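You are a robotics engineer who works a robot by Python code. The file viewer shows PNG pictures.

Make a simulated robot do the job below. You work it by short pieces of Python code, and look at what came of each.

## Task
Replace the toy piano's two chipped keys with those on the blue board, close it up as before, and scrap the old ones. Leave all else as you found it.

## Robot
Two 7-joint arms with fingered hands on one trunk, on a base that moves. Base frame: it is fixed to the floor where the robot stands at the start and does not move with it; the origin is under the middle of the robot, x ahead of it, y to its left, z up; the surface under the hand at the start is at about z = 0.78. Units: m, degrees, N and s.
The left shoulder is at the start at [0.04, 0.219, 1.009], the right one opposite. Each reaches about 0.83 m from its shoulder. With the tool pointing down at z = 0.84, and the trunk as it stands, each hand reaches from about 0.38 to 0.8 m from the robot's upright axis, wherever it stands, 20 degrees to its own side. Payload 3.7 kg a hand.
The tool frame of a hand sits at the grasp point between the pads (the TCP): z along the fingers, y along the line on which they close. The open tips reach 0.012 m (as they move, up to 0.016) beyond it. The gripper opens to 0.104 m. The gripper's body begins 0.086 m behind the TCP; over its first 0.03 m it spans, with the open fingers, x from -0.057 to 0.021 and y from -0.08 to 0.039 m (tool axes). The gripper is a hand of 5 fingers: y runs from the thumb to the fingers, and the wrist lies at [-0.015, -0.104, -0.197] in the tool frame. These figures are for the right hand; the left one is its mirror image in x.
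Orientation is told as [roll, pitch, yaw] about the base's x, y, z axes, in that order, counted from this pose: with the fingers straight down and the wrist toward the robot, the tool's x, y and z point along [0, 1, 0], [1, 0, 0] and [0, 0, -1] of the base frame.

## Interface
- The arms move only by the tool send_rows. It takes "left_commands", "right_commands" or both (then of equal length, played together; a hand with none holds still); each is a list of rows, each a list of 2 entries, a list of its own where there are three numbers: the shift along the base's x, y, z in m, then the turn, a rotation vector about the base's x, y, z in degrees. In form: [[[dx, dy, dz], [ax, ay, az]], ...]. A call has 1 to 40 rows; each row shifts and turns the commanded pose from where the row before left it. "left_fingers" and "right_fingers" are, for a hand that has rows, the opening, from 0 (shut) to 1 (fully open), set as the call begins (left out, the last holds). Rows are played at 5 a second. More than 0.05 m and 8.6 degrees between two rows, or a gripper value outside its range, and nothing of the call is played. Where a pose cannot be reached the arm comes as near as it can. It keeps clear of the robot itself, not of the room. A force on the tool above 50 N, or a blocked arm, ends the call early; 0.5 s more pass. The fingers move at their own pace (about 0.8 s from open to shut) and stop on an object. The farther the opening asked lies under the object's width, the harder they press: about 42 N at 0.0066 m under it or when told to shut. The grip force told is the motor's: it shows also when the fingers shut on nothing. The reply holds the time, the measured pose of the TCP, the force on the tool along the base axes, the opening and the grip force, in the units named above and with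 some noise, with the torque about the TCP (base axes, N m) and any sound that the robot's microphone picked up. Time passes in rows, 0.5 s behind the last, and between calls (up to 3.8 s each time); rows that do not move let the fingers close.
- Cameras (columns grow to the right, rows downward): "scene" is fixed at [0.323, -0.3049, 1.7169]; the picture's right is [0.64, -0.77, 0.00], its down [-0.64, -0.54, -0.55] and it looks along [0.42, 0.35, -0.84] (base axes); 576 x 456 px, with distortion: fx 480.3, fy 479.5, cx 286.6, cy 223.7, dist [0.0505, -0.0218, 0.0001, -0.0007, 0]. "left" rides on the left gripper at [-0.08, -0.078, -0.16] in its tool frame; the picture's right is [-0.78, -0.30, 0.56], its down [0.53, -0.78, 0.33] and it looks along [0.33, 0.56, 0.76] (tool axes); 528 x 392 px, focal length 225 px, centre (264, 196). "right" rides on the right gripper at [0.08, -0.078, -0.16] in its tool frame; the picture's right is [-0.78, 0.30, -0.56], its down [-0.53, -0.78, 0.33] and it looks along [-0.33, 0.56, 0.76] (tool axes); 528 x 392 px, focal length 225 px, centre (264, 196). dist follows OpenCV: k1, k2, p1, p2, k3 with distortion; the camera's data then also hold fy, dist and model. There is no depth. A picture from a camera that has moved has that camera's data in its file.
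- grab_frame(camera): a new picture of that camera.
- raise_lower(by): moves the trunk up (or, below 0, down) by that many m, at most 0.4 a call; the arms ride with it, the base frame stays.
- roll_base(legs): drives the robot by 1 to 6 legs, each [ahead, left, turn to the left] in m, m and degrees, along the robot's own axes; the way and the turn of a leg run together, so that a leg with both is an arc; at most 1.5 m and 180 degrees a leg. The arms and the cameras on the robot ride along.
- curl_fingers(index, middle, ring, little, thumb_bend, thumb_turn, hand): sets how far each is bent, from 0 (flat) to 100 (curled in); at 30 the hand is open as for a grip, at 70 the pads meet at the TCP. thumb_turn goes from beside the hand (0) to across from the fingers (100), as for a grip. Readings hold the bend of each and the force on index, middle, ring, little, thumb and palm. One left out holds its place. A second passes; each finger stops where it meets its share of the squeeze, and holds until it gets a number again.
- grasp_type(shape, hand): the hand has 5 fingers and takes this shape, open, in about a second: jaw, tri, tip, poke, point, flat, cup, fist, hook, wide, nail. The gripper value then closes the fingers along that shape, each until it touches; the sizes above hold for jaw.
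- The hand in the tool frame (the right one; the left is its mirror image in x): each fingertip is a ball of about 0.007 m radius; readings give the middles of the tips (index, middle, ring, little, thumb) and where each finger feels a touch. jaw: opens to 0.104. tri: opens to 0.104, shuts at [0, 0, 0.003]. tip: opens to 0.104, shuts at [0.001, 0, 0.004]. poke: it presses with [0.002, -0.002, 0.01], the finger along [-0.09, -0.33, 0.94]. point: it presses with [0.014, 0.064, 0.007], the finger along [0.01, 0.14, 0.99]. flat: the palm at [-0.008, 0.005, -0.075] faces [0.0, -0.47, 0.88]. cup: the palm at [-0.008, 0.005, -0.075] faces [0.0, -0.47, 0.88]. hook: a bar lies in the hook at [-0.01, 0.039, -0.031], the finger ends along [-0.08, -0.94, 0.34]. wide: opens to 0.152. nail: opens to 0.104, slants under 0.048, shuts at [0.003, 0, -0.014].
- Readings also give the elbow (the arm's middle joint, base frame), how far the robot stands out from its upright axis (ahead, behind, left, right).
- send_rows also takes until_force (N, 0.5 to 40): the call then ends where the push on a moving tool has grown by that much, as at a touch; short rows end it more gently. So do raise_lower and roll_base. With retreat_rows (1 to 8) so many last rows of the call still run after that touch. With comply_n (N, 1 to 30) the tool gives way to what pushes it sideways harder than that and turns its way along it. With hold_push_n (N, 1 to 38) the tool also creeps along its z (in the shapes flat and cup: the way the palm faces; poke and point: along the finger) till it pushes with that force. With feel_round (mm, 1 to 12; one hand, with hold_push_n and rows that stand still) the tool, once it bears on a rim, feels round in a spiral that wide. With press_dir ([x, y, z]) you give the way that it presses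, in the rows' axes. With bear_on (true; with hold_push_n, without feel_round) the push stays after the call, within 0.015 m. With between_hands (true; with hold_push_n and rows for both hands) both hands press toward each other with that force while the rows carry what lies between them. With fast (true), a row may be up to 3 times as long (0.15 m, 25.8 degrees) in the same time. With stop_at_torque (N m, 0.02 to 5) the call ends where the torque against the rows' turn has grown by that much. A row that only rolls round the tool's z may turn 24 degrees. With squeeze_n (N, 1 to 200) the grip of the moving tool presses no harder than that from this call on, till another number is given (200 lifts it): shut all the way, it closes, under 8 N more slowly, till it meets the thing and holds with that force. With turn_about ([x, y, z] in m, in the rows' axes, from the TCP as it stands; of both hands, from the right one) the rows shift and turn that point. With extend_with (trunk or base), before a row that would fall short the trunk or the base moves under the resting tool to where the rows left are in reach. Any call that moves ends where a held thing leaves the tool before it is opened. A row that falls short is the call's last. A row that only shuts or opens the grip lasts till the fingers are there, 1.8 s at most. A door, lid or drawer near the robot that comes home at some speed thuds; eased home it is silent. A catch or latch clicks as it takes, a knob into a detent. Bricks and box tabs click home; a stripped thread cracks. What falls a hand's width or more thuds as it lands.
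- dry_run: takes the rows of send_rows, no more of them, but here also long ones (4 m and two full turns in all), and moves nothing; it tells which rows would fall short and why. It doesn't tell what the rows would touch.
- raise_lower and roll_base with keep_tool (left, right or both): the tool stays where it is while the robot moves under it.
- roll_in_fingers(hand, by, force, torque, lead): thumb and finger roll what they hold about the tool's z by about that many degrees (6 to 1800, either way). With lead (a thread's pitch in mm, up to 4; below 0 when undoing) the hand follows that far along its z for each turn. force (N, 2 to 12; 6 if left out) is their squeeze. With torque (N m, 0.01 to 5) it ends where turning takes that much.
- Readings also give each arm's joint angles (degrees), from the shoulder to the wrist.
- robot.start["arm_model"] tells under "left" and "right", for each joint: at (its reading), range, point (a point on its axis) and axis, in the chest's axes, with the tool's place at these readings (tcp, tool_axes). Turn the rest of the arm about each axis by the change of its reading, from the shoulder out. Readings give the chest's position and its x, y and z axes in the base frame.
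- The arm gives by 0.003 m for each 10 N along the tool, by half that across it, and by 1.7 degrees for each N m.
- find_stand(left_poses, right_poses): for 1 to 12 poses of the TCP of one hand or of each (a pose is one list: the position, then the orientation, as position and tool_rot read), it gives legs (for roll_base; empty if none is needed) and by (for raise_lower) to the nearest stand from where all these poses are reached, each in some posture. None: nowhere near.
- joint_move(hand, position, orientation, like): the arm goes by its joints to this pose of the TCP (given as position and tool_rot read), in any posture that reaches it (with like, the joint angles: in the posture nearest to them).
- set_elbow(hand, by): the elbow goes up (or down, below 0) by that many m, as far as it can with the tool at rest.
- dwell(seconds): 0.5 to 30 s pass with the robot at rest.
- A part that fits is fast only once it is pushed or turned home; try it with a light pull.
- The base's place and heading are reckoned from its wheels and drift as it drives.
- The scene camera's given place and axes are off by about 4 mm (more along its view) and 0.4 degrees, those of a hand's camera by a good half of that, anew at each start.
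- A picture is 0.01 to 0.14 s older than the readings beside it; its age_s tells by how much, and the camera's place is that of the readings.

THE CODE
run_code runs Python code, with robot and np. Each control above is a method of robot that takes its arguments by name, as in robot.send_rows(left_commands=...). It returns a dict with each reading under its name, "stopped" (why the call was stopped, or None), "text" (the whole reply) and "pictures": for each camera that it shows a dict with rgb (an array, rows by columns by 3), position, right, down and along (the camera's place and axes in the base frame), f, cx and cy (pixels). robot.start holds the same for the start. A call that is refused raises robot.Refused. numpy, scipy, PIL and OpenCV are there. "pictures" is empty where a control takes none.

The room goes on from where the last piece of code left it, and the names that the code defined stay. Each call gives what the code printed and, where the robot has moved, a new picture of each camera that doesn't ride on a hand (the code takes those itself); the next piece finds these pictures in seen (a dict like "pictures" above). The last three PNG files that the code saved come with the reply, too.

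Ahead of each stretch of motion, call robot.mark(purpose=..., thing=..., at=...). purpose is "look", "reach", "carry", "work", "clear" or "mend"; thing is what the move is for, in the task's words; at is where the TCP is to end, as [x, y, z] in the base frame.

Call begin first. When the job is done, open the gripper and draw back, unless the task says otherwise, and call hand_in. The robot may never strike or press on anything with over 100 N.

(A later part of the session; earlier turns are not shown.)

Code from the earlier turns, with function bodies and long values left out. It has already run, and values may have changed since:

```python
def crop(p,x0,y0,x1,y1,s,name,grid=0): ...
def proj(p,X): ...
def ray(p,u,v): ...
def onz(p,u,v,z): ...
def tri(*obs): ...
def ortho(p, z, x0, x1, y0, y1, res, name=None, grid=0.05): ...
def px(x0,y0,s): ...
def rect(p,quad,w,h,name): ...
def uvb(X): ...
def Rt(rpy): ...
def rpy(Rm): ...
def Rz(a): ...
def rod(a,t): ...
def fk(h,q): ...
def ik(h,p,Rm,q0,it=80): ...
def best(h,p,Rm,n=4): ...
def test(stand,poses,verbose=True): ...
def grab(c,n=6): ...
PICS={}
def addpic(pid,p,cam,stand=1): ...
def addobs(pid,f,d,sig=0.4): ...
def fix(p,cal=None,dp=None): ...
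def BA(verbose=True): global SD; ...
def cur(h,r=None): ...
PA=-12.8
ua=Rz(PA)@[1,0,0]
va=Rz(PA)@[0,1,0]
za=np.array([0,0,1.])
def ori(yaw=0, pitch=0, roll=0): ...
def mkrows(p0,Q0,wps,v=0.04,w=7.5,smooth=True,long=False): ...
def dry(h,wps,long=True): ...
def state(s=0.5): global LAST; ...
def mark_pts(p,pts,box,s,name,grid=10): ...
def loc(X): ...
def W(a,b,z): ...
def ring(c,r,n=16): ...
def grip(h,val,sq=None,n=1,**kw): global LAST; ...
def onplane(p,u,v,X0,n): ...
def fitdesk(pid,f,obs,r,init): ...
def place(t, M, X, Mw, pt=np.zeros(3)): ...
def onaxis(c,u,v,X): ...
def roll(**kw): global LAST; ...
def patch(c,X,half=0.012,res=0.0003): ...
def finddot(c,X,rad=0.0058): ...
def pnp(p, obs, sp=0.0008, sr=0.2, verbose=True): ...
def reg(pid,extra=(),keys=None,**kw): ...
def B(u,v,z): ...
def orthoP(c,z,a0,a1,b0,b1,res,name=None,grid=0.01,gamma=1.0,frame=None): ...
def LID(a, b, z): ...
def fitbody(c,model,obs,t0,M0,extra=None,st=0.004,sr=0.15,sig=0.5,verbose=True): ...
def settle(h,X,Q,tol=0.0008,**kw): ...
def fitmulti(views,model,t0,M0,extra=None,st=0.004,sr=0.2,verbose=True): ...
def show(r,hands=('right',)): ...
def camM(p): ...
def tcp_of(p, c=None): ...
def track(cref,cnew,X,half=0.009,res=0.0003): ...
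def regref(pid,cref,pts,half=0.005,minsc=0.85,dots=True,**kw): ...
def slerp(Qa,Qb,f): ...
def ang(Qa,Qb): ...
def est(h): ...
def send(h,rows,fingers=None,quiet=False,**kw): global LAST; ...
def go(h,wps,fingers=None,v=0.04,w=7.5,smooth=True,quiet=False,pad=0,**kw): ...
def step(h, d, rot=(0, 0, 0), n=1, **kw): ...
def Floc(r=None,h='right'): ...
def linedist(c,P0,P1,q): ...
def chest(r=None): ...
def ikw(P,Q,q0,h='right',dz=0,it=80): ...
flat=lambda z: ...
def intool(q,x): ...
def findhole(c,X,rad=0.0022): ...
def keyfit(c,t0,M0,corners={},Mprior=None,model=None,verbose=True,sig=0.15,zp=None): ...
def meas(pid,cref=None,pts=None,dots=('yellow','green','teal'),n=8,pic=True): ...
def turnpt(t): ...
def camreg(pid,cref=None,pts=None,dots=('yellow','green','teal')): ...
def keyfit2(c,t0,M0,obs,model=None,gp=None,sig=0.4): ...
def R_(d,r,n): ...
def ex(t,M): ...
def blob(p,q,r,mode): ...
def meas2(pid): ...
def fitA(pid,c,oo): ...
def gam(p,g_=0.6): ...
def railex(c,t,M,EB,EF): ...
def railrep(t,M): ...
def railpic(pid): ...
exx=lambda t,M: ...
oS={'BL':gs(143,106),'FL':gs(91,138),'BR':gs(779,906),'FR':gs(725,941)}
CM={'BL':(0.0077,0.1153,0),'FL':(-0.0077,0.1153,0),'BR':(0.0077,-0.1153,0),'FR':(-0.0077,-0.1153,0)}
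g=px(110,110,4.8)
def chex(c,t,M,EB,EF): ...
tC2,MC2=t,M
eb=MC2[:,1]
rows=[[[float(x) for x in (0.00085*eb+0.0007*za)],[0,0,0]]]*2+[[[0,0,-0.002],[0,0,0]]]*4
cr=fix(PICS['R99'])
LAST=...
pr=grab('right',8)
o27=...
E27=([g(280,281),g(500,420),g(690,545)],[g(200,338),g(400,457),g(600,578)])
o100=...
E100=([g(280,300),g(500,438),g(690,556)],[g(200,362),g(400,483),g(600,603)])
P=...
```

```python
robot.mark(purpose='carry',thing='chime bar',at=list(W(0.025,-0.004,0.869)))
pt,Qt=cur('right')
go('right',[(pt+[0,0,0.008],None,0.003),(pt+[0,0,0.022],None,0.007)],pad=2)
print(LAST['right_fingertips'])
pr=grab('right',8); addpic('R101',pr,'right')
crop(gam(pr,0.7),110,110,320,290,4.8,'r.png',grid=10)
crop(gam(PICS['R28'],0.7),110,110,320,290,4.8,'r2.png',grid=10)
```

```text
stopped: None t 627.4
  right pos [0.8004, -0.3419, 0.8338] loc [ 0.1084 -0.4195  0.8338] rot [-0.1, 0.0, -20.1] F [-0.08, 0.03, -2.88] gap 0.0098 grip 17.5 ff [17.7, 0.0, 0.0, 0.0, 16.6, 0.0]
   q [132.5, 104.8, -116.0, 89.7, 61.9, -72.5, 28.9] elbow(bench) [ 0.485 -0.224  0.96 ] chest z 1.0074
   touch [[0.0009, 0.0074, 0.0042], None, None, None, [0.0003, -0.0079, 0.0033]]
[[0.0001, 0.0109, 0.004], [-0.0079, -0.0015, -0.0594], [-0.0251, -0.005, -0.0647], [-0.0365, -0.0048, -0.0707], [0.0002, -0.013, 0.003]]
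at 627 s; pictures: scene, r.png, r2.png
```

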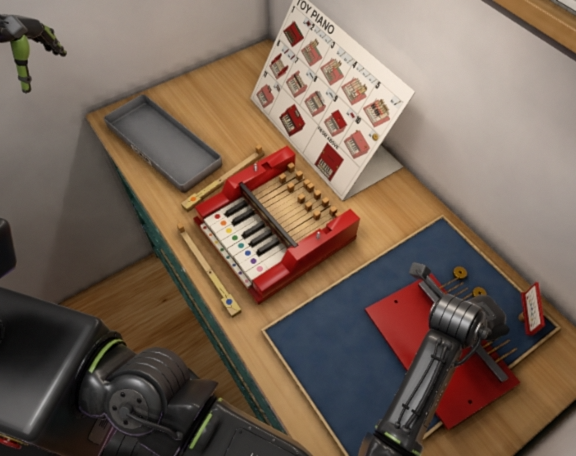

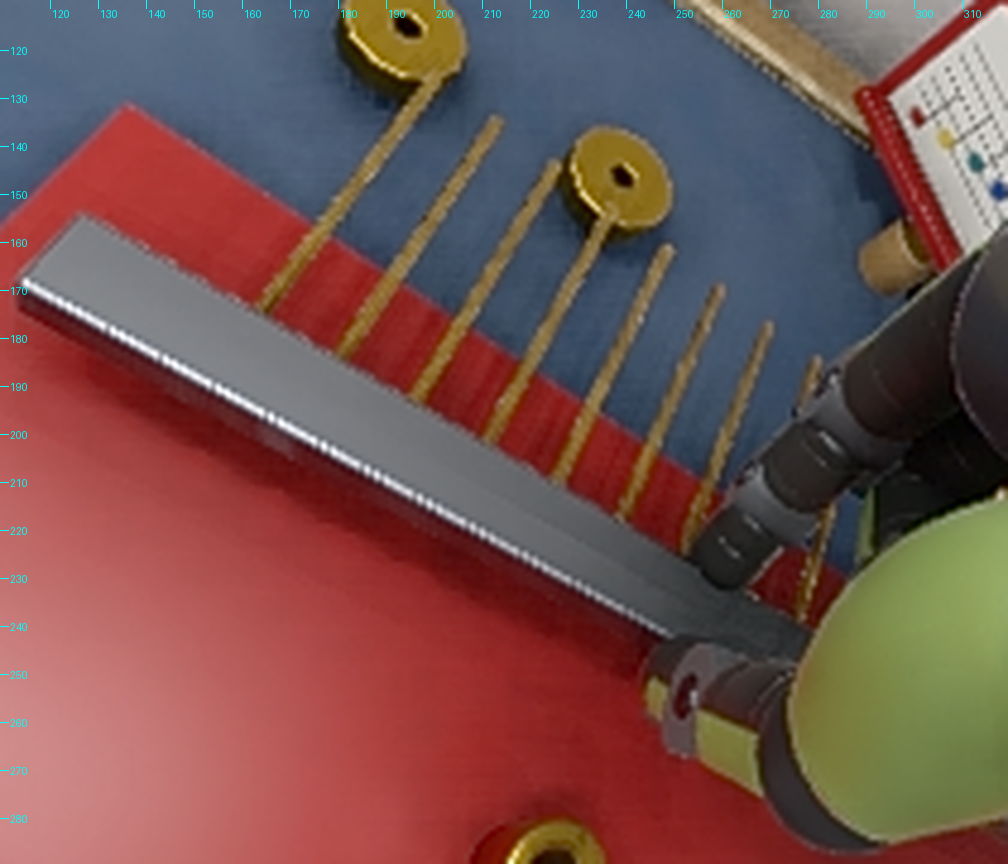

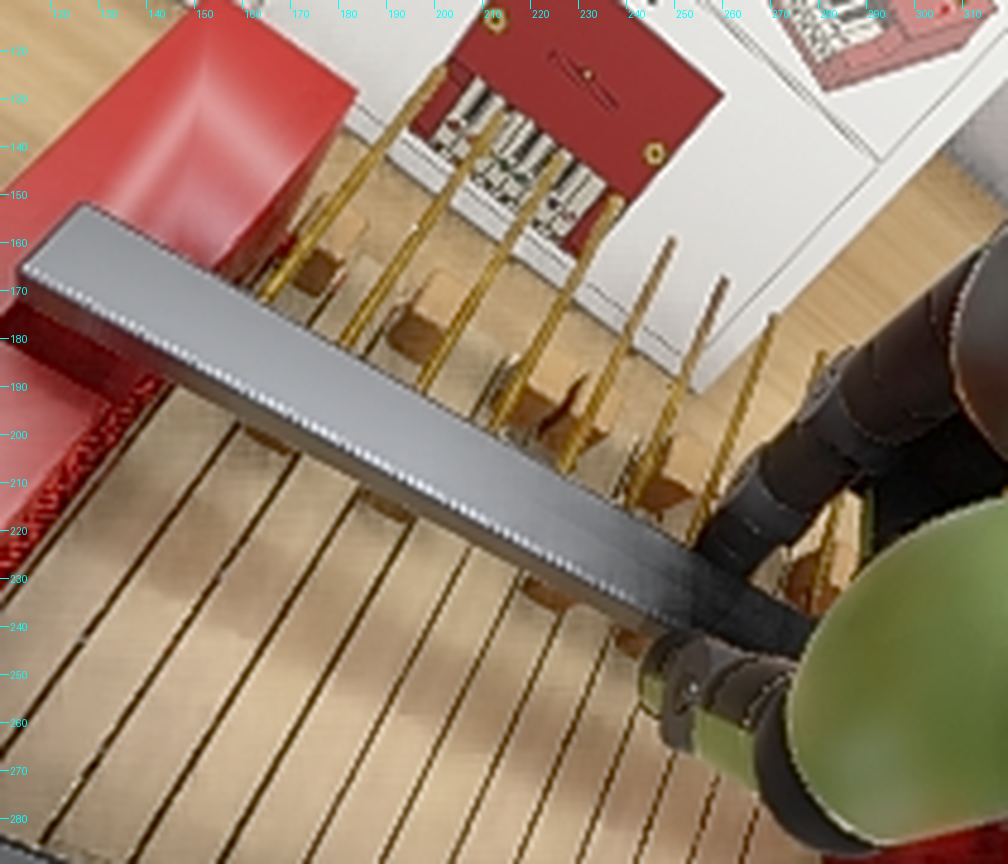

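```python
o101={'BL':g(81,212),'FL':g(18,283),'t0':g(439,75),'t1':g(499,117),'t2':g(558,161),'t3':g(613,206),'t4':g(668,245),'t5':g(720,285),'t6':g(770,322)}
E101=([g(280,321),g(500,451),g(690,563)],[g(200,381),g(400,492),g(600,604)])
# true size and height: bar top about 2.6 mm nearer than the model fit
c100=fix(PICS['R100']); P100,Q100=tcp_of(PICS['R100']); zt=0.8098
Bl=onz(c100,*o100['BL'],zt); Fl=onz(c100,*o100['FL'],zt); print('width',np.linalg.norm(Bl-Fl))
cS=fix(PICS['S88']); ctr=np.mean([onz(cS,*q,zt) for q in oS.values()],0); print('len',np.linalg.norm(onz(cS,*oS['BL'],zt)+onz(cS,*oS['FL'],zt)-onz(cS,*oS['BR'],zt)-onz(cS,*oS['FR'],zt))/2)
e=(onz(c100,*E100[0][0],zt)-onz(c100,*E100[0][2],zt))+(onz(c100,*E100[1][0],zt)-onz(c100,*E100[1][2],zt)); e/=np.linalg.norm(e); M100=np.stack([np.cross(e,za),e,za],1)
t100=(Bl+Fl)/2-0.1148*e
CM2={k:M100.T@(onz(c100,*q,zt+(-0.006 if k[0]=='t' else 0))-t100) for k,q in o100.items()}; print({k:v.round(4) for k,v in CM2.items()})
wb=np.mean([(M100.T@(onz(c100,*q,zt)-t100))[0] for q in E100[0]]); wf=np.mean([(M100.T@(onz(c100,*q,zt)-t100))[0] for q in E100[1]]); print(wb,wf,'tcp in bar',M100.T@(P100-t100))
def chex2(c,t,M,EB,EF):
    o=[linedist(c,t+M@np.array([wb,0.1,0]),t+M@np.array([wb,0,0]),q)/0.5 for q in EB]
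    o+=[linedist(c,t+M@np.array([wf,0.1,0]),t+M@np.array([wf,0,0]),q)/0.5 for q in EF]
    return o
gb=M100.T@(P100-t100)+[0,0,-0.004]
def chfit(c,P,Q_,oo,E,extra=None):
    M0=Q_@Q100.T@M100; t0=P+Q_@Q100.T@(t100-P100); g0=t0+M0@gb
    t,M=fitmulti([(c,oo,0.4)],CM2,t0,M0,extra=lambda t,M:np.r_[(t+M@gb-g0)/np.array([0.0008,0.0008,0.0005]),chex2(c,t,M,*E),extra(t,M) if extra else []],st=0.005,sr=0.1)
    print(' left foot',loc(t+M@[0,0.1148,-0.012]).round(4),'right foot',loc(t+M@[0,-0.1148,-0.012]).round(4))
    return t,M
P,Q_=tcp_of(PICS['R101']); t,M=chfit(fix(PICS['R101']),P,Q_,o101,E101)
tc=Q_.T@(t-P); Mc=Q_.T@M
p2=grab('right',6); print('creep',np.abs(p2['rgb'][150:260,112:260].astype(int)-PICS['R101']['rgb'][150:260,112:260]).mean())
Pc,Qc=place(tc,Mc,W(0.0272,0,0.867+0.024),Rz(PA)); print(loc(Pc),rpy(Qc))
pt,Qt=cur('right')
wps=[(pt+[0,0.015,0.10],None,0.02),(Pc+0.045*za-0.03*va,Qc,0.025),(Pc+0.015*za,Qc,0.015),(Pc,Qc,0.008)]
o=dry('right',wps); print(len(mkrows(pt,Qt,wps)))
```

```text
width 0.014969223189170253
len 0.23059565220843076
{'BL': array([0.0075, 0.1148, 0.    ]), 'FL': array([-0.0075,  0.1148,  0.    ]), 't0': array([ 0.0764,  0.088 , -0.006 ]), 't1': array([ 0.0751,  0.0739, -0.006 ]), 't2': array([ 0.0743,  0.0597, -0.006 ]), 't3': array([ 0.0738,  0.0458, -0.006 ]), 't4': array([ 0.0729,  0.0318, -0.006 ]), 't5': array([ 0.0717,  0.0179, -0.006 ]), 't6': array([ 0.0713,  0.0044, -0.006 ])}
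0.0083488159408547 -0.007530531945804695 tcp in bar [ 0.0001 -0.0036  0.0023]
res/sig [ 1.6 -0.1 -0.7 -0.4 -0.2 -1.4 -0.4  1.1 -0.4  1.2  0.3 -1.   0.1  0.1  0.1  0.4  0.1 -0.2  0.   0.1 -0.1 -0.6  0.3  0.   0.2  0.3 -0.2  0.2  0.8
  1.1 -1.1 -0.9 -0.4] 
 origin [ 0.108  -0.4168  0.8319] rot [-3.55  0.78 -7.48] sd [0.3 0.5 0.4] [0.7 0.3 0.3]
 left foot [ 0.1226 -0.3039  0.8128] right foot [ 0.0929 -0.5311  0.827 ]
creep 1.7087633087633087
[ 0.0272 -0.0042  0.8933] [  3.4438  -0.7432 -12.6184]
every row is in reach
right fingertips at the last pose, as now bent (base frame): [[0.823, 0.079, 0.889], [0.807, 0.07, 0.951], [0.8, 0.053, 0.956], [0.797, 0.041, 0.961], [0.8, 0.083, 0.89]]
26
at 627 s; pictures: scene
```

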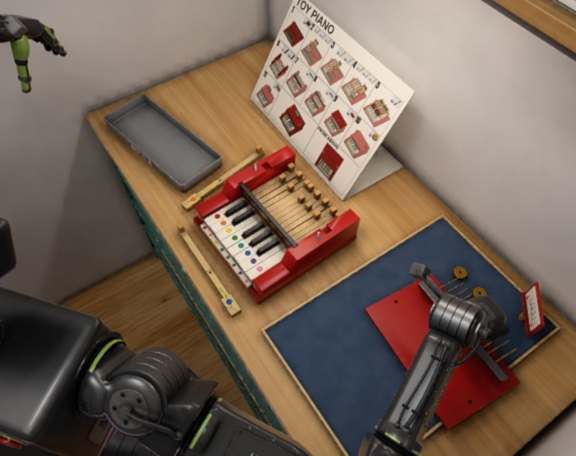

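```python
Pc=Pc+0.003*za
wps=[(pt+[0,0.015,0.10],None,0.018),(Pc+0.042*za-0.03*va,Qc,0.022),(Pc+0.015*za,Qc,0.015),(Pc,Qc,0.008)]
go('right',wps,pad=1)
pr=grab('right',10); addpic('R102',pr,'right'); ps=grab('scene',10); addpic('S102',ps,'scene')
crop(gam(pr,0.8),0,0,528,392,2,'r0.png')
crop(gam(pr,0.7),110,110,320,290,4.8,'r.png',grid=10)
crop(ps,230,140,380,290,6.5,'s.png')
```

```text
stopped: None t 634.3
  right pos [0.8112, 0.0812, 0.8963] loc [ 0.0252 -0.0045  0.8963] rot [3.6, -0.9, -12.8] F [0.2, 0.5, -3.4] gap 0.0095 grip 18.7 ff [18.4, 0.0, 0.0, 0.1, 17.8, 0.0]
   q [120.7, 53.6, -113.5, 107.4, 69.5, -81.3, 90.2] elbow(bench) [ 0.619 -0.038  1.105] chest z 1.0063
   touch [[0.0009, 0.0082, 0.0043], None, None, None, [0.0021, -0.008, 0.0035]]
at 634 s; pictures: scene, r0.png, r.png, s.png
```

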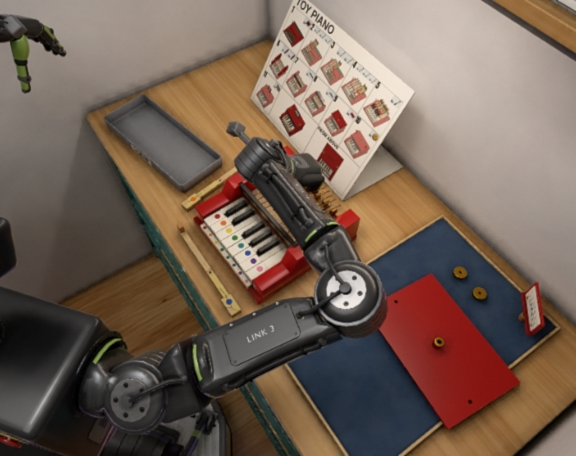

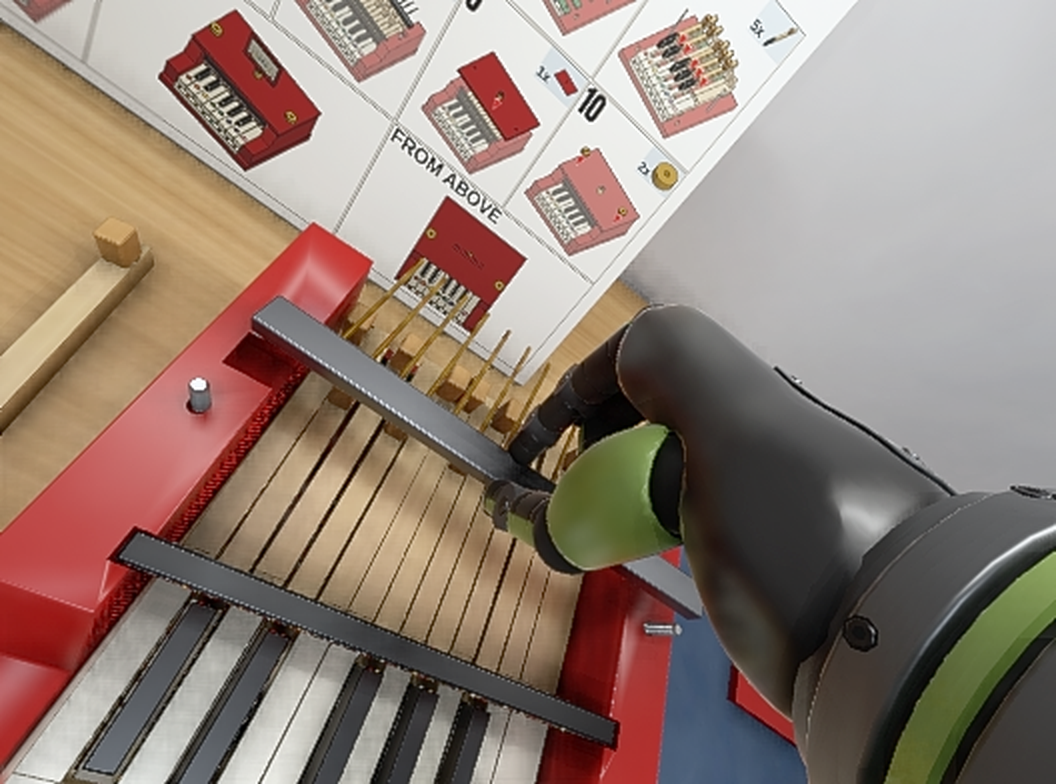

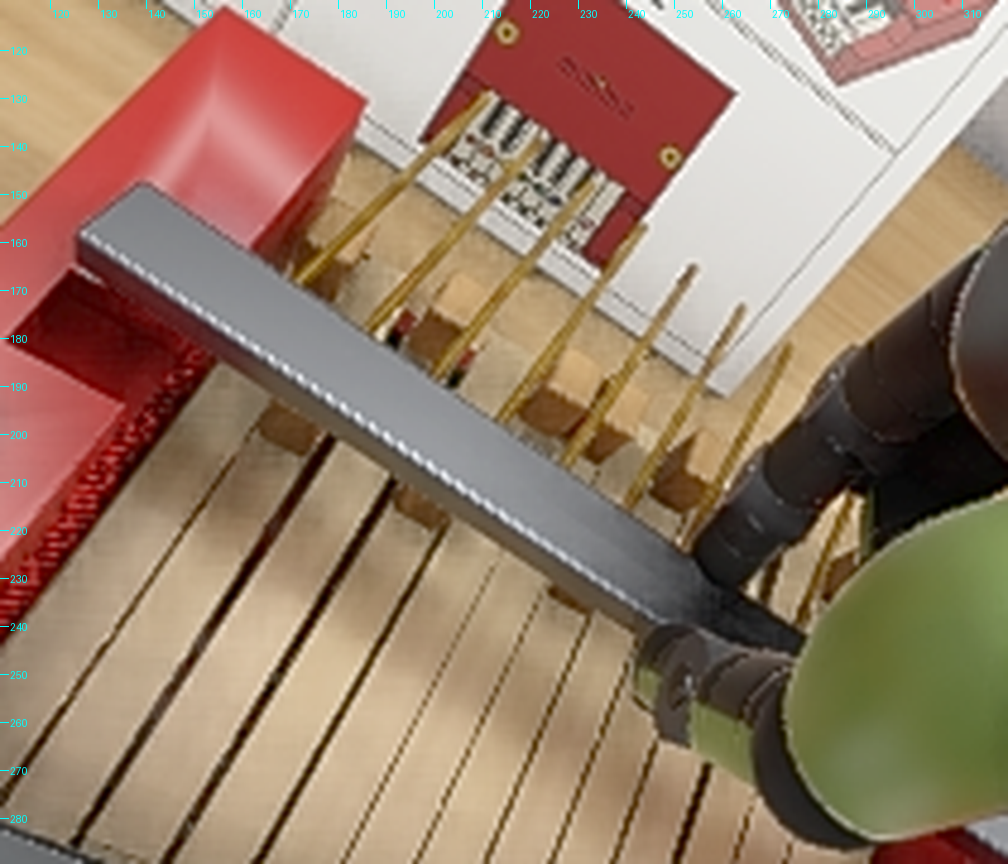

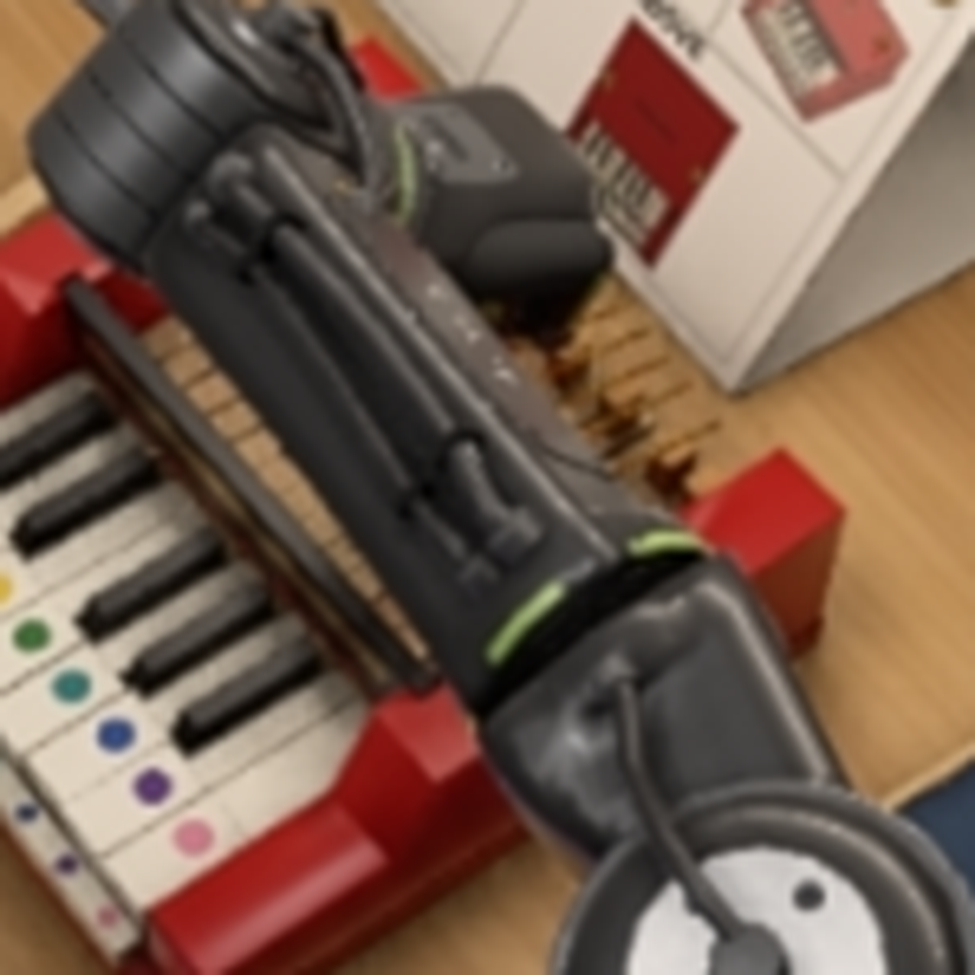

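```python
c0=fix(PICS['R102'])
PF={'csLo_f':W(0.019,0.1167,0.8675),'csLo_b':W(0.0353,0.1167,0.8675),'rsL_f':W(-0.0533,0.103,0.8675),'rsL_b':W(-0.0427,0.103,0.8675),'rsR_f':W(-0.0533,-0.1033,0.8675),'rsR_b':W(-0.0427,-0.1033,0.8675),'stL':W(0,0.1124,0.8675),'stLt':W(0,0.1124,0.886),'stR':W(0,-0.1124,0.8675),'stRt':W(0,-0.1124,0.886),'csRo_f':W(0.019,-0.1167,0.8675),'csRi_f':W(0.019,-0.0965,0.8675)}
mark_pts(gam(c0,0.6),PF.values(),(45,135,175,295),6,'r.png',grid=10)
mark_pts(gam(c0,0.6),PF.values(),(280,260,370,385),8,'r2.png',grid=10)
print(LAST['right_fingertips'])
```

```text
[[0.001, 0.0117, 0.0041], [-0.0079, -0.0015, -0.0594], [-0.0251, -0.005, -0.0647], [-0.0365, -0.0048, -0.0707], [0.0025, -0.0118, 0.0033]]
at 634 s; pictures: r.png, r2.png
```

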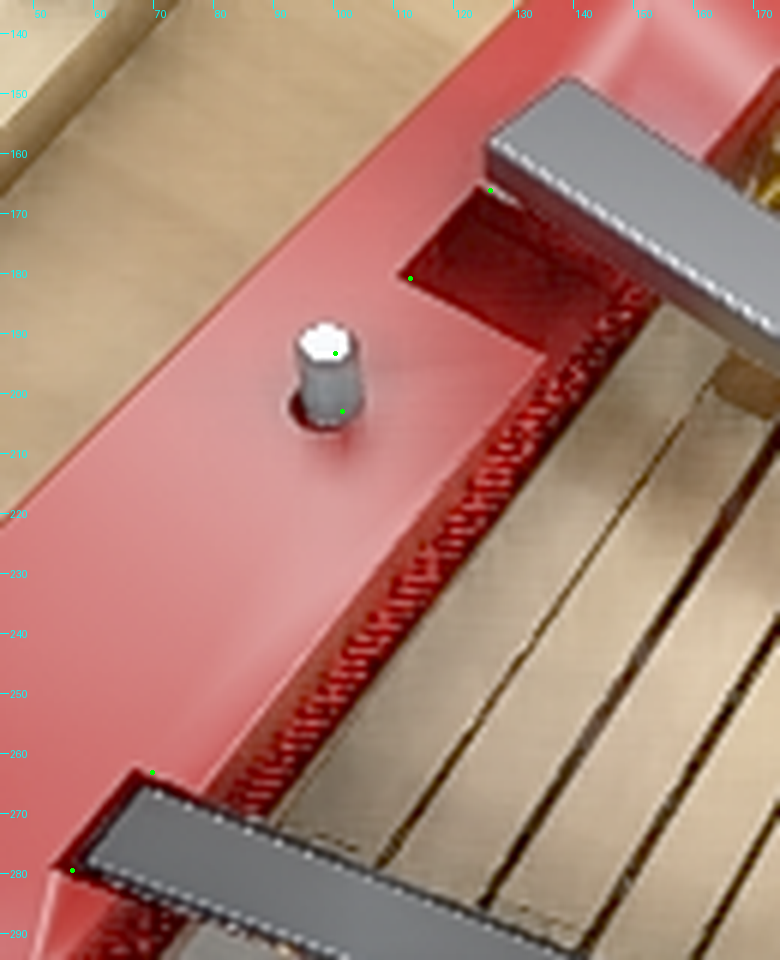

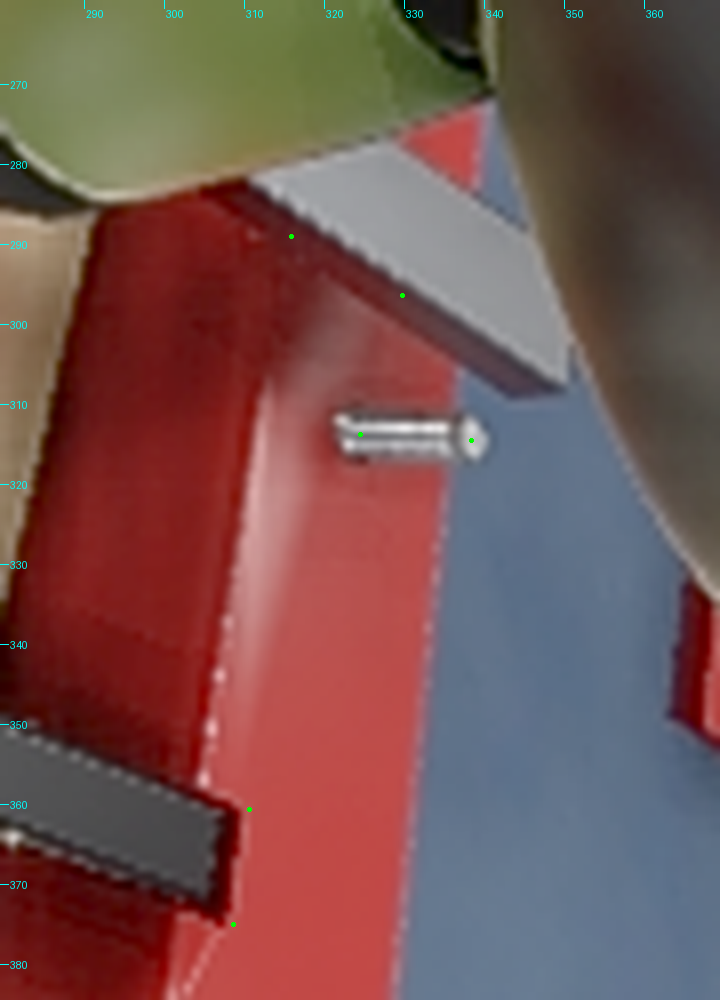

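```python
gl=px(45,135,6); gr=px(280,260,8)
ob={'csLo_f':gl(398,275),'csLo_b':gl(478,186),'rsL_f':gl(52,866),'rsL_b':gl(137,768),'stLt':gl(325,342),'stL':gl(332,403),'rsR_f':gr(231,926),'rsR_b':gr(243,807),'stRt':gr(473,437),'stR':gr(355,436)}
c102=pnp(PICS['R102'],[(PF[k],q,0.5) for k,q in ob.items()],sp=0.0015,sr=0.3); P,Q_=tcp_of(PICS['R102'],c102); print(loc(P).round(4))
for k,q in ob.items(): print(k,loc(onz(c102,*q,PF[k][2])).round(4))
print('csLi_f',loc(onz(c102,*gl(548,355),0.8675)).round(4))
CM2['FR']=np.array([-0.0075,-0.1152,0]); CM2['FRb']=np.array([-0.0075,-0.1152,-0.012]); CM2['FLb']=np.array([-0.0075,0.1148,-0.012])
o102={'BL':gl(571,73),'FL':gl(485,143),'FLb':gl(486,181),'FR':gr(566,393),'FRb':gr(512,397),'t0':g(491,92),'t1':g(541,136),'t2':g(592,181),'t3':g(643,224),'t4':g(694,265),'t5':g(742,305),'t6':g(790,343)}
E102=([g(280,272),g(500,419),g(680,545),gr(430,172),gr(520,228)],[g(200,315),g(400,451),g(600,587),gr(300,212),gr(480,335)])
t,M=chfit(c102,P,Q_,o102,E102)
```

```text
pnp n=10 dpos [-0.7 -1.1 -1. ] drot [0.14 0.12 0.03] err [0.7 0.6 0.4 0.1 0.8 0.4 0.2 0.5 0.6 0.4]
[ 0.0235 -0.0055  0.8962]
csLo_f [0.0185 0.1166 0.8675]
csLo_b [0.0348 0.1167 0.8675]
rsL_f [-0.0534  0.1032  0.8675]
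rsL_b [-0.0427  0.103   0.8675]
stLt [0.0006 0.1124 0.886 ]
stL [0.0003 0.1123 0.8675]
rsR_f [-0.0533 -0.1036  0.8675]
rsR_b [-0.0425 -0.1028  0.8675]
stRt [ 0.0004 -0.1131  0.886 ]
stR [-0.0004 -0.1122  0.8675]
csLi_f [0.0185 0.0967 0.8675]
res/sig [ 0.5  0.   0.5 -0.5 -1.6  5.3  0.9  1.1 -6.7  1.3 -2.3 -0.4 -0.8  0.5  0.3  0.   0.5 -0.9  0.2 -0.4  0.5  0.4  0.1  0.3  0.4 -0.  -0.2 -0.8  0.9
 -1.   1.7 -0.3 -0.8  2.1  0.3  0.7  2.6  1.3 -0.5  0.2  0.9 -0.9 -0.4] 
 origin [ 0.0253 -0.0015  0.8934] rot [-2.    2.61 -6.08] sd [0.3 0.4 0.4] [0.5 0.2 0.2]
 left foot [0.0367 0.1122 0.8775] right foot [ 0.0128 -0.116   0.8855]
at 634 s; pictures: none, as the robot has not moved
```

```python
for k in ('FRb','FLb'): CM2[k][2]=-0.0095
ctr=t+M@np.array([0,0,-0.010])
send('right',R_((0.0018,0.0016,-0.002),(0.3,-2.3,5.9),4)+R_((0,0,-0.006),(0,0,0),3),turn_about=turnpt(ctr),until_force=4)
def chpic(pid):
    pr=grab('right',8); addpic(pid,pr,'right'); c0=fix(PICS[pid]); ex=[]
    for k in ('csLo_f','rsL_f','rsL_b','stLt','rsR_f','rsR_b','stRt'):
        q,sc=track(c102,c0,PF[k],0.005)
        if q is not None and sc>0.8: ex.append((PF[k],q,0.3))
    c=pnp(PICS[pid],ex,sp=0.0015,sr=0.3); P,Q_=tcp_of(PICS[pid],c); print(loc(P).round(4),rpy(Q_).round(2))
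    mark_pts(gam(c,0.6),PF.values(),(100,110,260,240),6,'r.png',grid=10)
    mark_pts(gam(c,0.5),PF.values(),(290,260,370,330),12,'r2.png',grid=10)
    return c,P,Q_
c,P,Q_=chpic('R103'); print(LAST['right_fingertips'])
```

```text
stopped: None t 635.9
  right pos [0.8132, 0.0832, 0.8895] loc [ 0.0267 -0.0021  0.8895] rot [3.6, -2.9, -6.8] F [-0.5, -0.4, -3.4] gap 0.0095 grip 17.8 ff [18.3, 0.0, 0.0, 0.0, 17.8, 0.0]
   q [119.7, 55.8, -113.5, 109.6, 66.2, -77.1, 86.3] elbow(bench) [ 0.619 -0.046  1.097] chest z 1.0063
   touch [[0.0005, 0.0077, 0.0042], None, None, None, [-0.0001, -0.0084, 0.0026]]
pnp n=4 dpos [-0.2 -1.7 -0.2] drot [-0.05  0.17 -0.04] err [0.1 0.  0.1 0. ]
[ 0.0249 -0.0032  0.89  ] [ 3.57 -2.85 -6.82]
[[0.001, 0.0117, 0.0041], [-0.0079, -0.0015, -0.0594], [-0.0251, -0.005, -0.0647], [-0.0365, -0.0048, -0.0707], [0.0005, -0.0116, 0.0035]]
at 636 s; pictures: scene, r.png, r2.png
```

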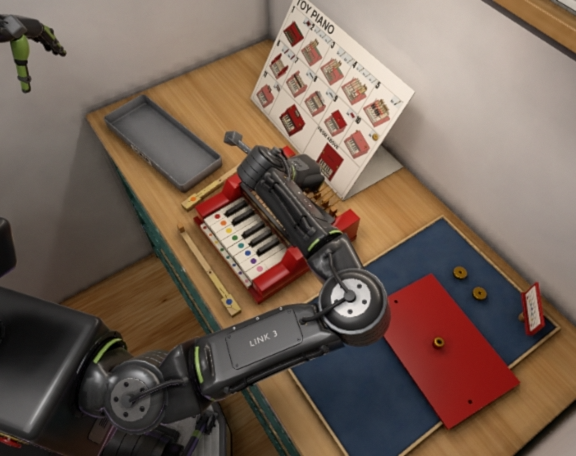

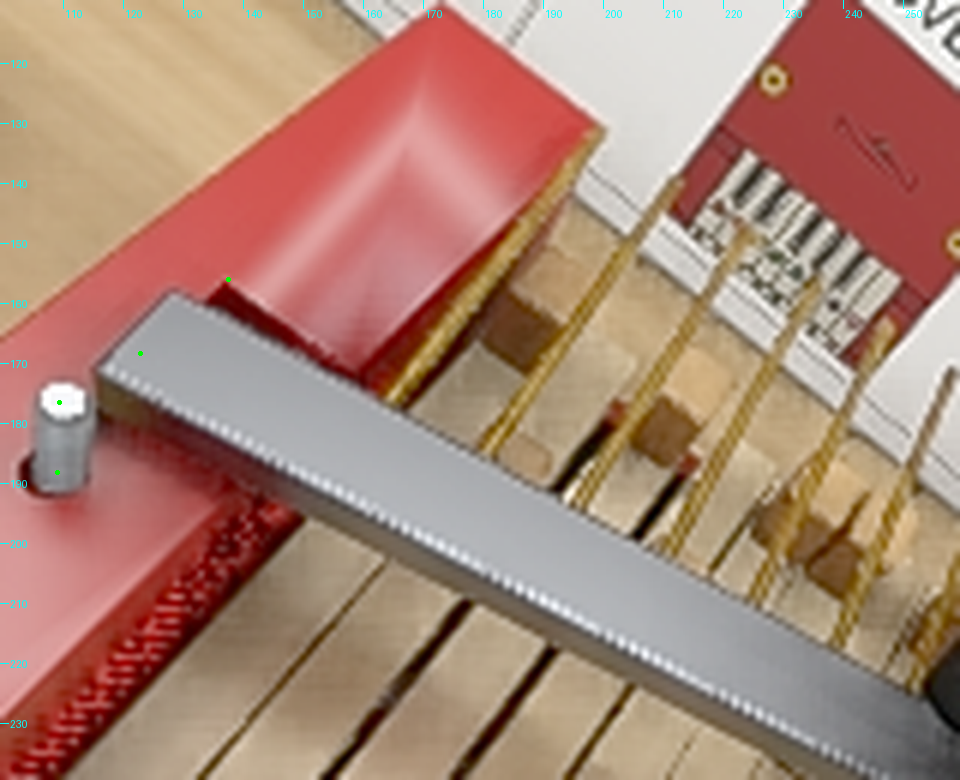

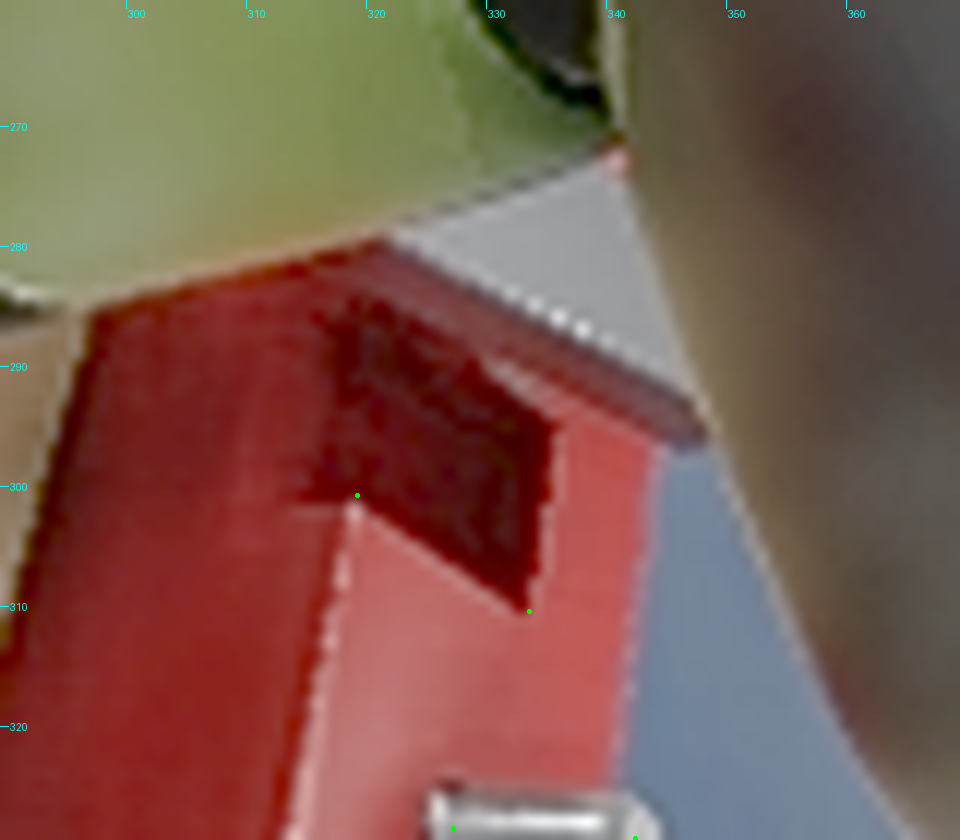

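```python
gl=px(100,110,6); gr=px(290,260,12)
o103={'BL':gl(174,288),'FL':gl(95,370),'t0':gl(602,128),'t1':gl(680,178),'t2':gl(748,226),'t3':gl(818,275),'t4':gl(888,322),'FRb':gr(668,448)}
E103=([gl(430,419),gl(700,564),gl(900,676)],[gl(300,477),gl(600,628),gl(850,760),gr(430,258),gr(650,378)])
t,M=chfit(c,P,Q_,o103,E103)
```

```text
res/sig [ 1.6 -0.8  1.1 -0.3 -0.7 -2.3 -2.4 -0.7 -0.2  0.5 -0.1 -0.2 -0.8  0.1  1.6  0.3  0.4 -0.2 -0.1 -0.9  0.9  0.1  2.1 -1.6 -0.2  0.2 -1.  -0.6  0.3
 -1.7 -1.5 -0.4  0.2] 
 origin [ 0.0266 -0.0001  0.8875] rot [-1.8   1.52  6.26] sd [0.3 0.4 0.4] [0.6 0.3 0.3]
 left foot [0.0137 0.1135 0.8719] right foot [ 0.0389 -0.1146  0.8792]
at 636 s; pictures: none, as the robot has not moved
```

```python
def S_(d,r,n):
    w=np.sin(np.pi*(np.arange(n)+0.5)/n)**1.5; w/=w.sum()
    D=d[0]*ua+d[1]*va+d[2]*za; rr=r[0]*ua+r[1]*va+r[2]*za
    return [[[float(x) for x in D*k],[float(x) for x in rr*k]] for k in w]
ctr=t+M@np.array([0,0,-0.010])
send('right',S_((0.0006,0.0004,-0.002),(0,-0.8,-6.1),14),turn_about=turnpt(ctr),until_force=4)
c,P,Q_=chpic('R104'); print(LAST['right_fingertips'])
```

```text
stopped: None t 638.9
  right pos [0.8132, 0.0819, 0.8868] loc [ 0.027  -0.0034  0.8868] rot [3.7, -3.7, -12.7] F [0.2, -0.3, -3.5] gap 0.0095 grip 18.0 ff [18.2, 0.1, 0.1, 0.0, 17.8, 0.0]
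   q [119.1, 53.8, -114.4, 109.8, 64.5, -80.5, 93.6] elbow(bench) [ 0.621 -0.036  1.102] chest z 1.0095
   touch [[0.0005, 0.008, 0.0046], None, None, None, [0.0003, -0.0073, 0.0033]]
pnp n=5 dpos [-0.9 -0.5 -1.7] drot [-0.01  0.04  0.05] err [0.1 0.2 0.2 0.1 0.1]
[ 0.0252 -0.0038  0.8863] [  3.57  -3.72 -12.72]
[[0.001, 0.0117, 0.0041], [-0.0079, -0.0015, -0.0594], [-0.0251, -0.005, -0.0647], [-0.0365, -0.0048, -0.0707], [0.0005, -0.0116, 0.0035]]
at 639 s; pictures: scene, r.png, r2.png
```

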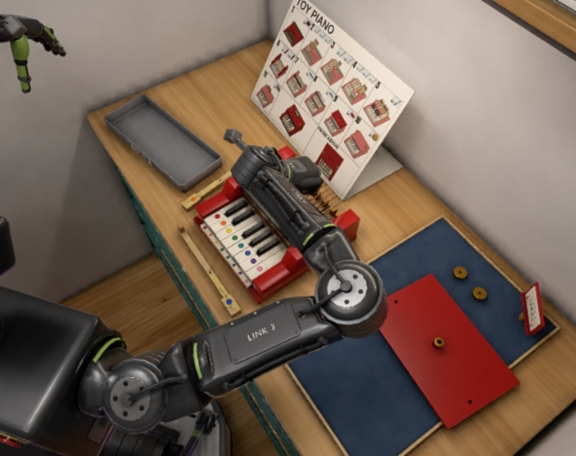

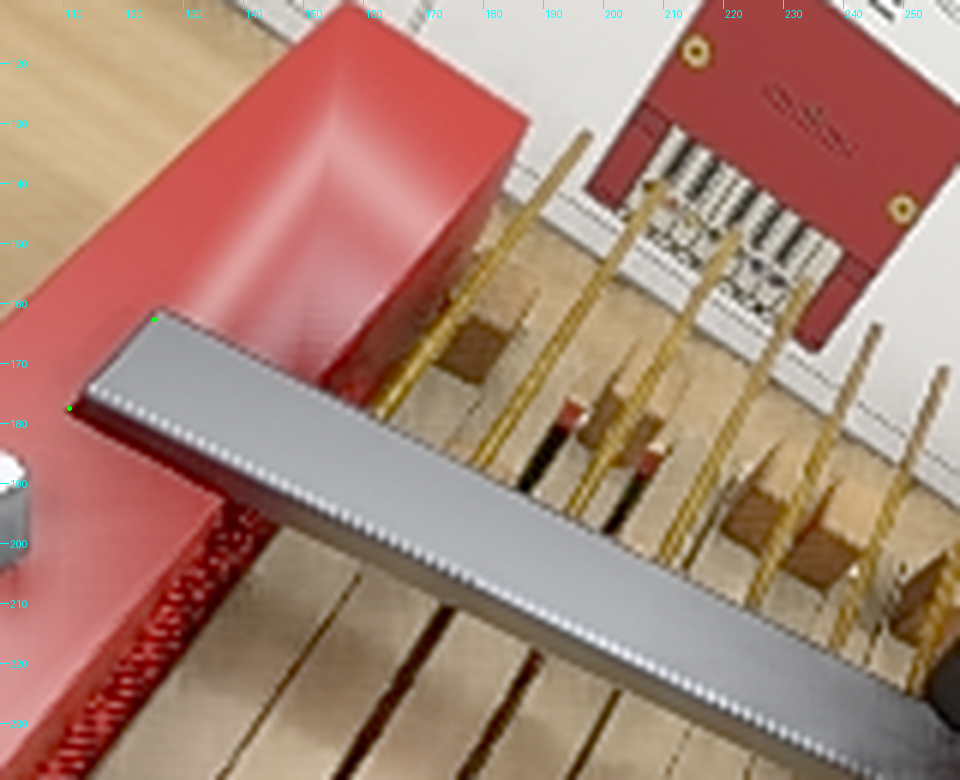

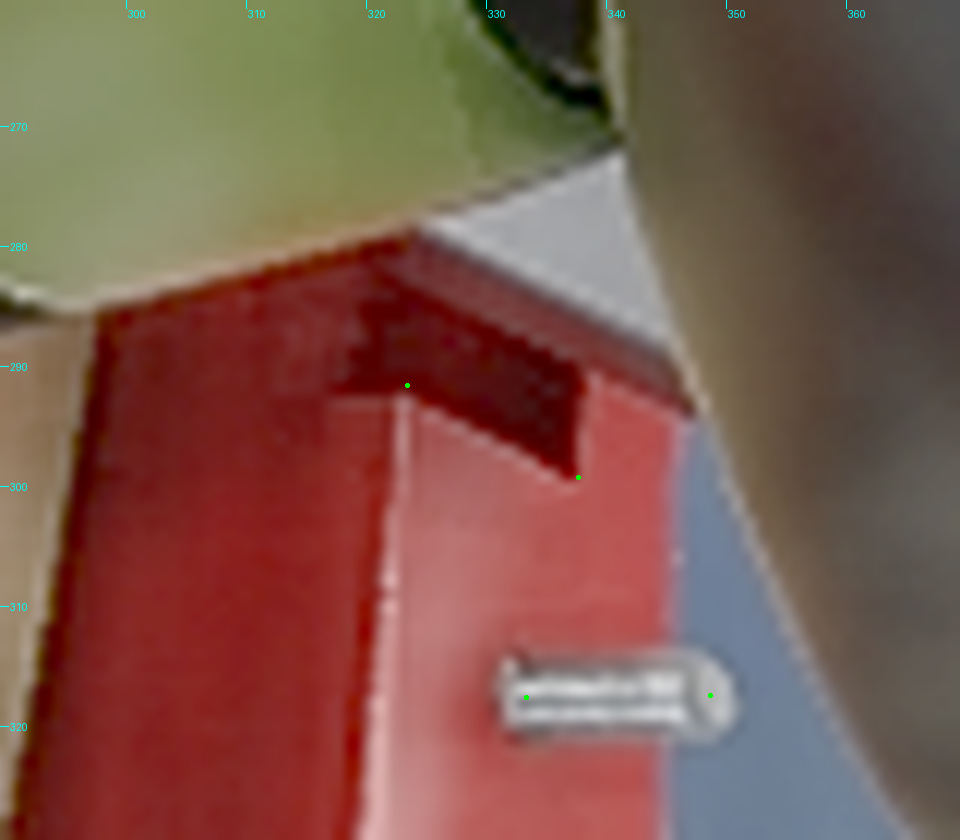

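```python
o104={'BL':gl(161,307),'FL':gl(82,388),'t0':gl(590,130),'t1':gl(668,182),'t2':gl(740,229),'t3':gl(811,277),'t4':gl(879,324),'t5':gl(944,366)}
E104=([gl(430,445),gl(700,578),gl(900,681)],[gl(300,498),gl(600,646),gl(850,768),gr(460,250),gr(650,348)])
t,M=chfit(c,P,Q_,o104,E104)
print('slot R',loc(onz(c,*gr(574,484),0.8675)).round(4),'slot L',loc(onz(c,*gl(66,411),0.8675)).round(4),loc(onz(c,*gl(222,502),0.8675)).round(4))
crop(gam(PICS['R104'],0.5),105,155,165,205,16,'r.png')
```

```text
res/sig [ 0.7 -0.4  0.5  0.9 -0.7  0.4 -1.9 -0.  -0.8  0.6 -0.5 -0.7  0.4 -1.2  1.3  0.3  0.3 -0.  -0.  -1.2  0.9  0.1  1.5 -0.3  1.   2.1  0.  -0.2  0.
 -0.2 -0.8 -1.  -0.4] 
 origin [0.0266 0.0002 0.8843] rot [-4.3  -0.12  0.54] sd [0.3 0.5 0.5] [0.7 0.3 0.4]
 left foot [0.0256 0.1138 0.8637] right foot [ 0.0277 -0.1151  0.8809]
slot R [ 0.0182 -0.1162  0.8675] slot L [0.0184 0.1167 0.8675] [0.0176 0.0966 0.8675]
at 639 s; pictures: r.png
```

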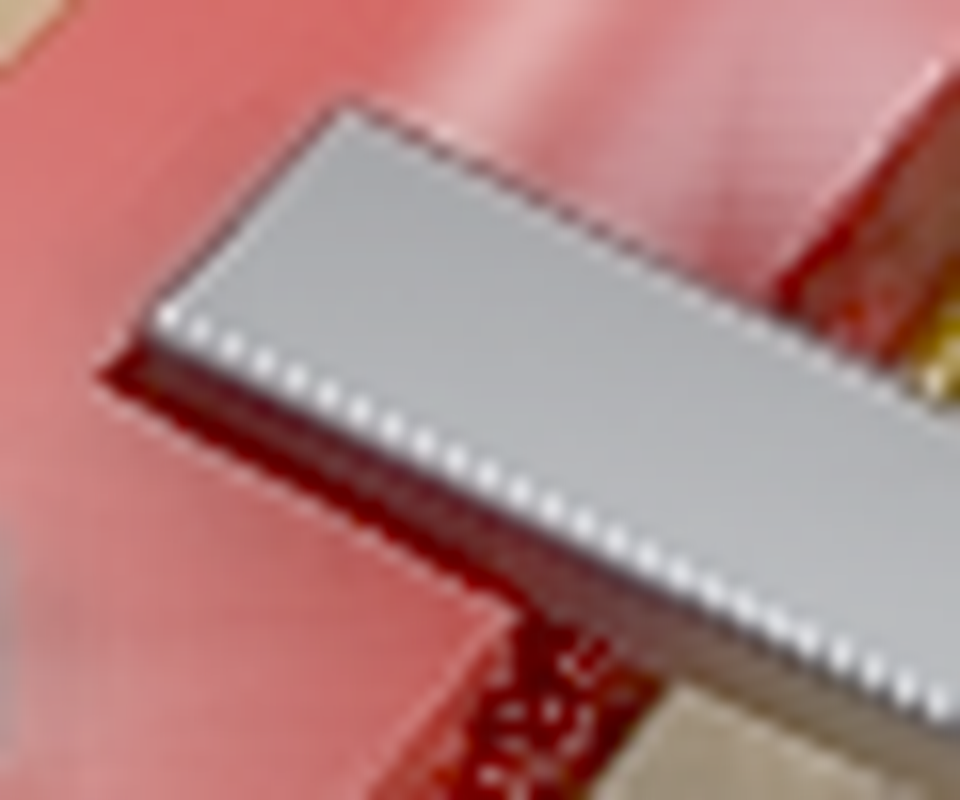

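```python
lf=t+M@np.array([0,0.1148,-0.011])
send('right',S_((-0.0002,0.0008,-0.003),(2.5,0,-0.25),8),turn_about=turnpt(lf),until_force=3)
c,P,Q_=chpic('R105'); print(LAST['right_fingertips'])
```

```text
stopped: None t 640.7
  right pos [0.8126, 0.0812, 0.8802] loc [ 0.0266 -0.0042  0.8802] rot [5.9, -3.9, -13.4] F [0.4, -1.0, -3.3] gap 0.0095 grip 18.0 ff [18.2, 0.0, 0.1, 0.0, 17.9, 0.1]
   q [118.1, 55.1, -114.3, 111.1, 62.8, -79.0, 95.9] elbow(bench) [ 0.624 -0.043  1.094] chest z 1.0095
   touch [[0.0011, 0.0082, 0.0043], None, None, None, [-0.0004, -0.0083, 0.0026]]
pnp n=3 dpos [-0.2  0.8 -1.5] drot [-0.01 -0.07 -0.03] err [0.  0.1 0.1]
[ 0.0253 -0.0034  0.8802] [  5.74  -3.81 -13.19]
[[0.001, 0.0117, 0.0041], [-0.0079, -0.0015, -0.0594], [-0.0251, -0.005, -0.0647], [-0.0365, -0.0048, -0.0707], [0.0005, -0.0116, 0.0035]]
at 641 s; pictures: scene, r.png, r2.png
```

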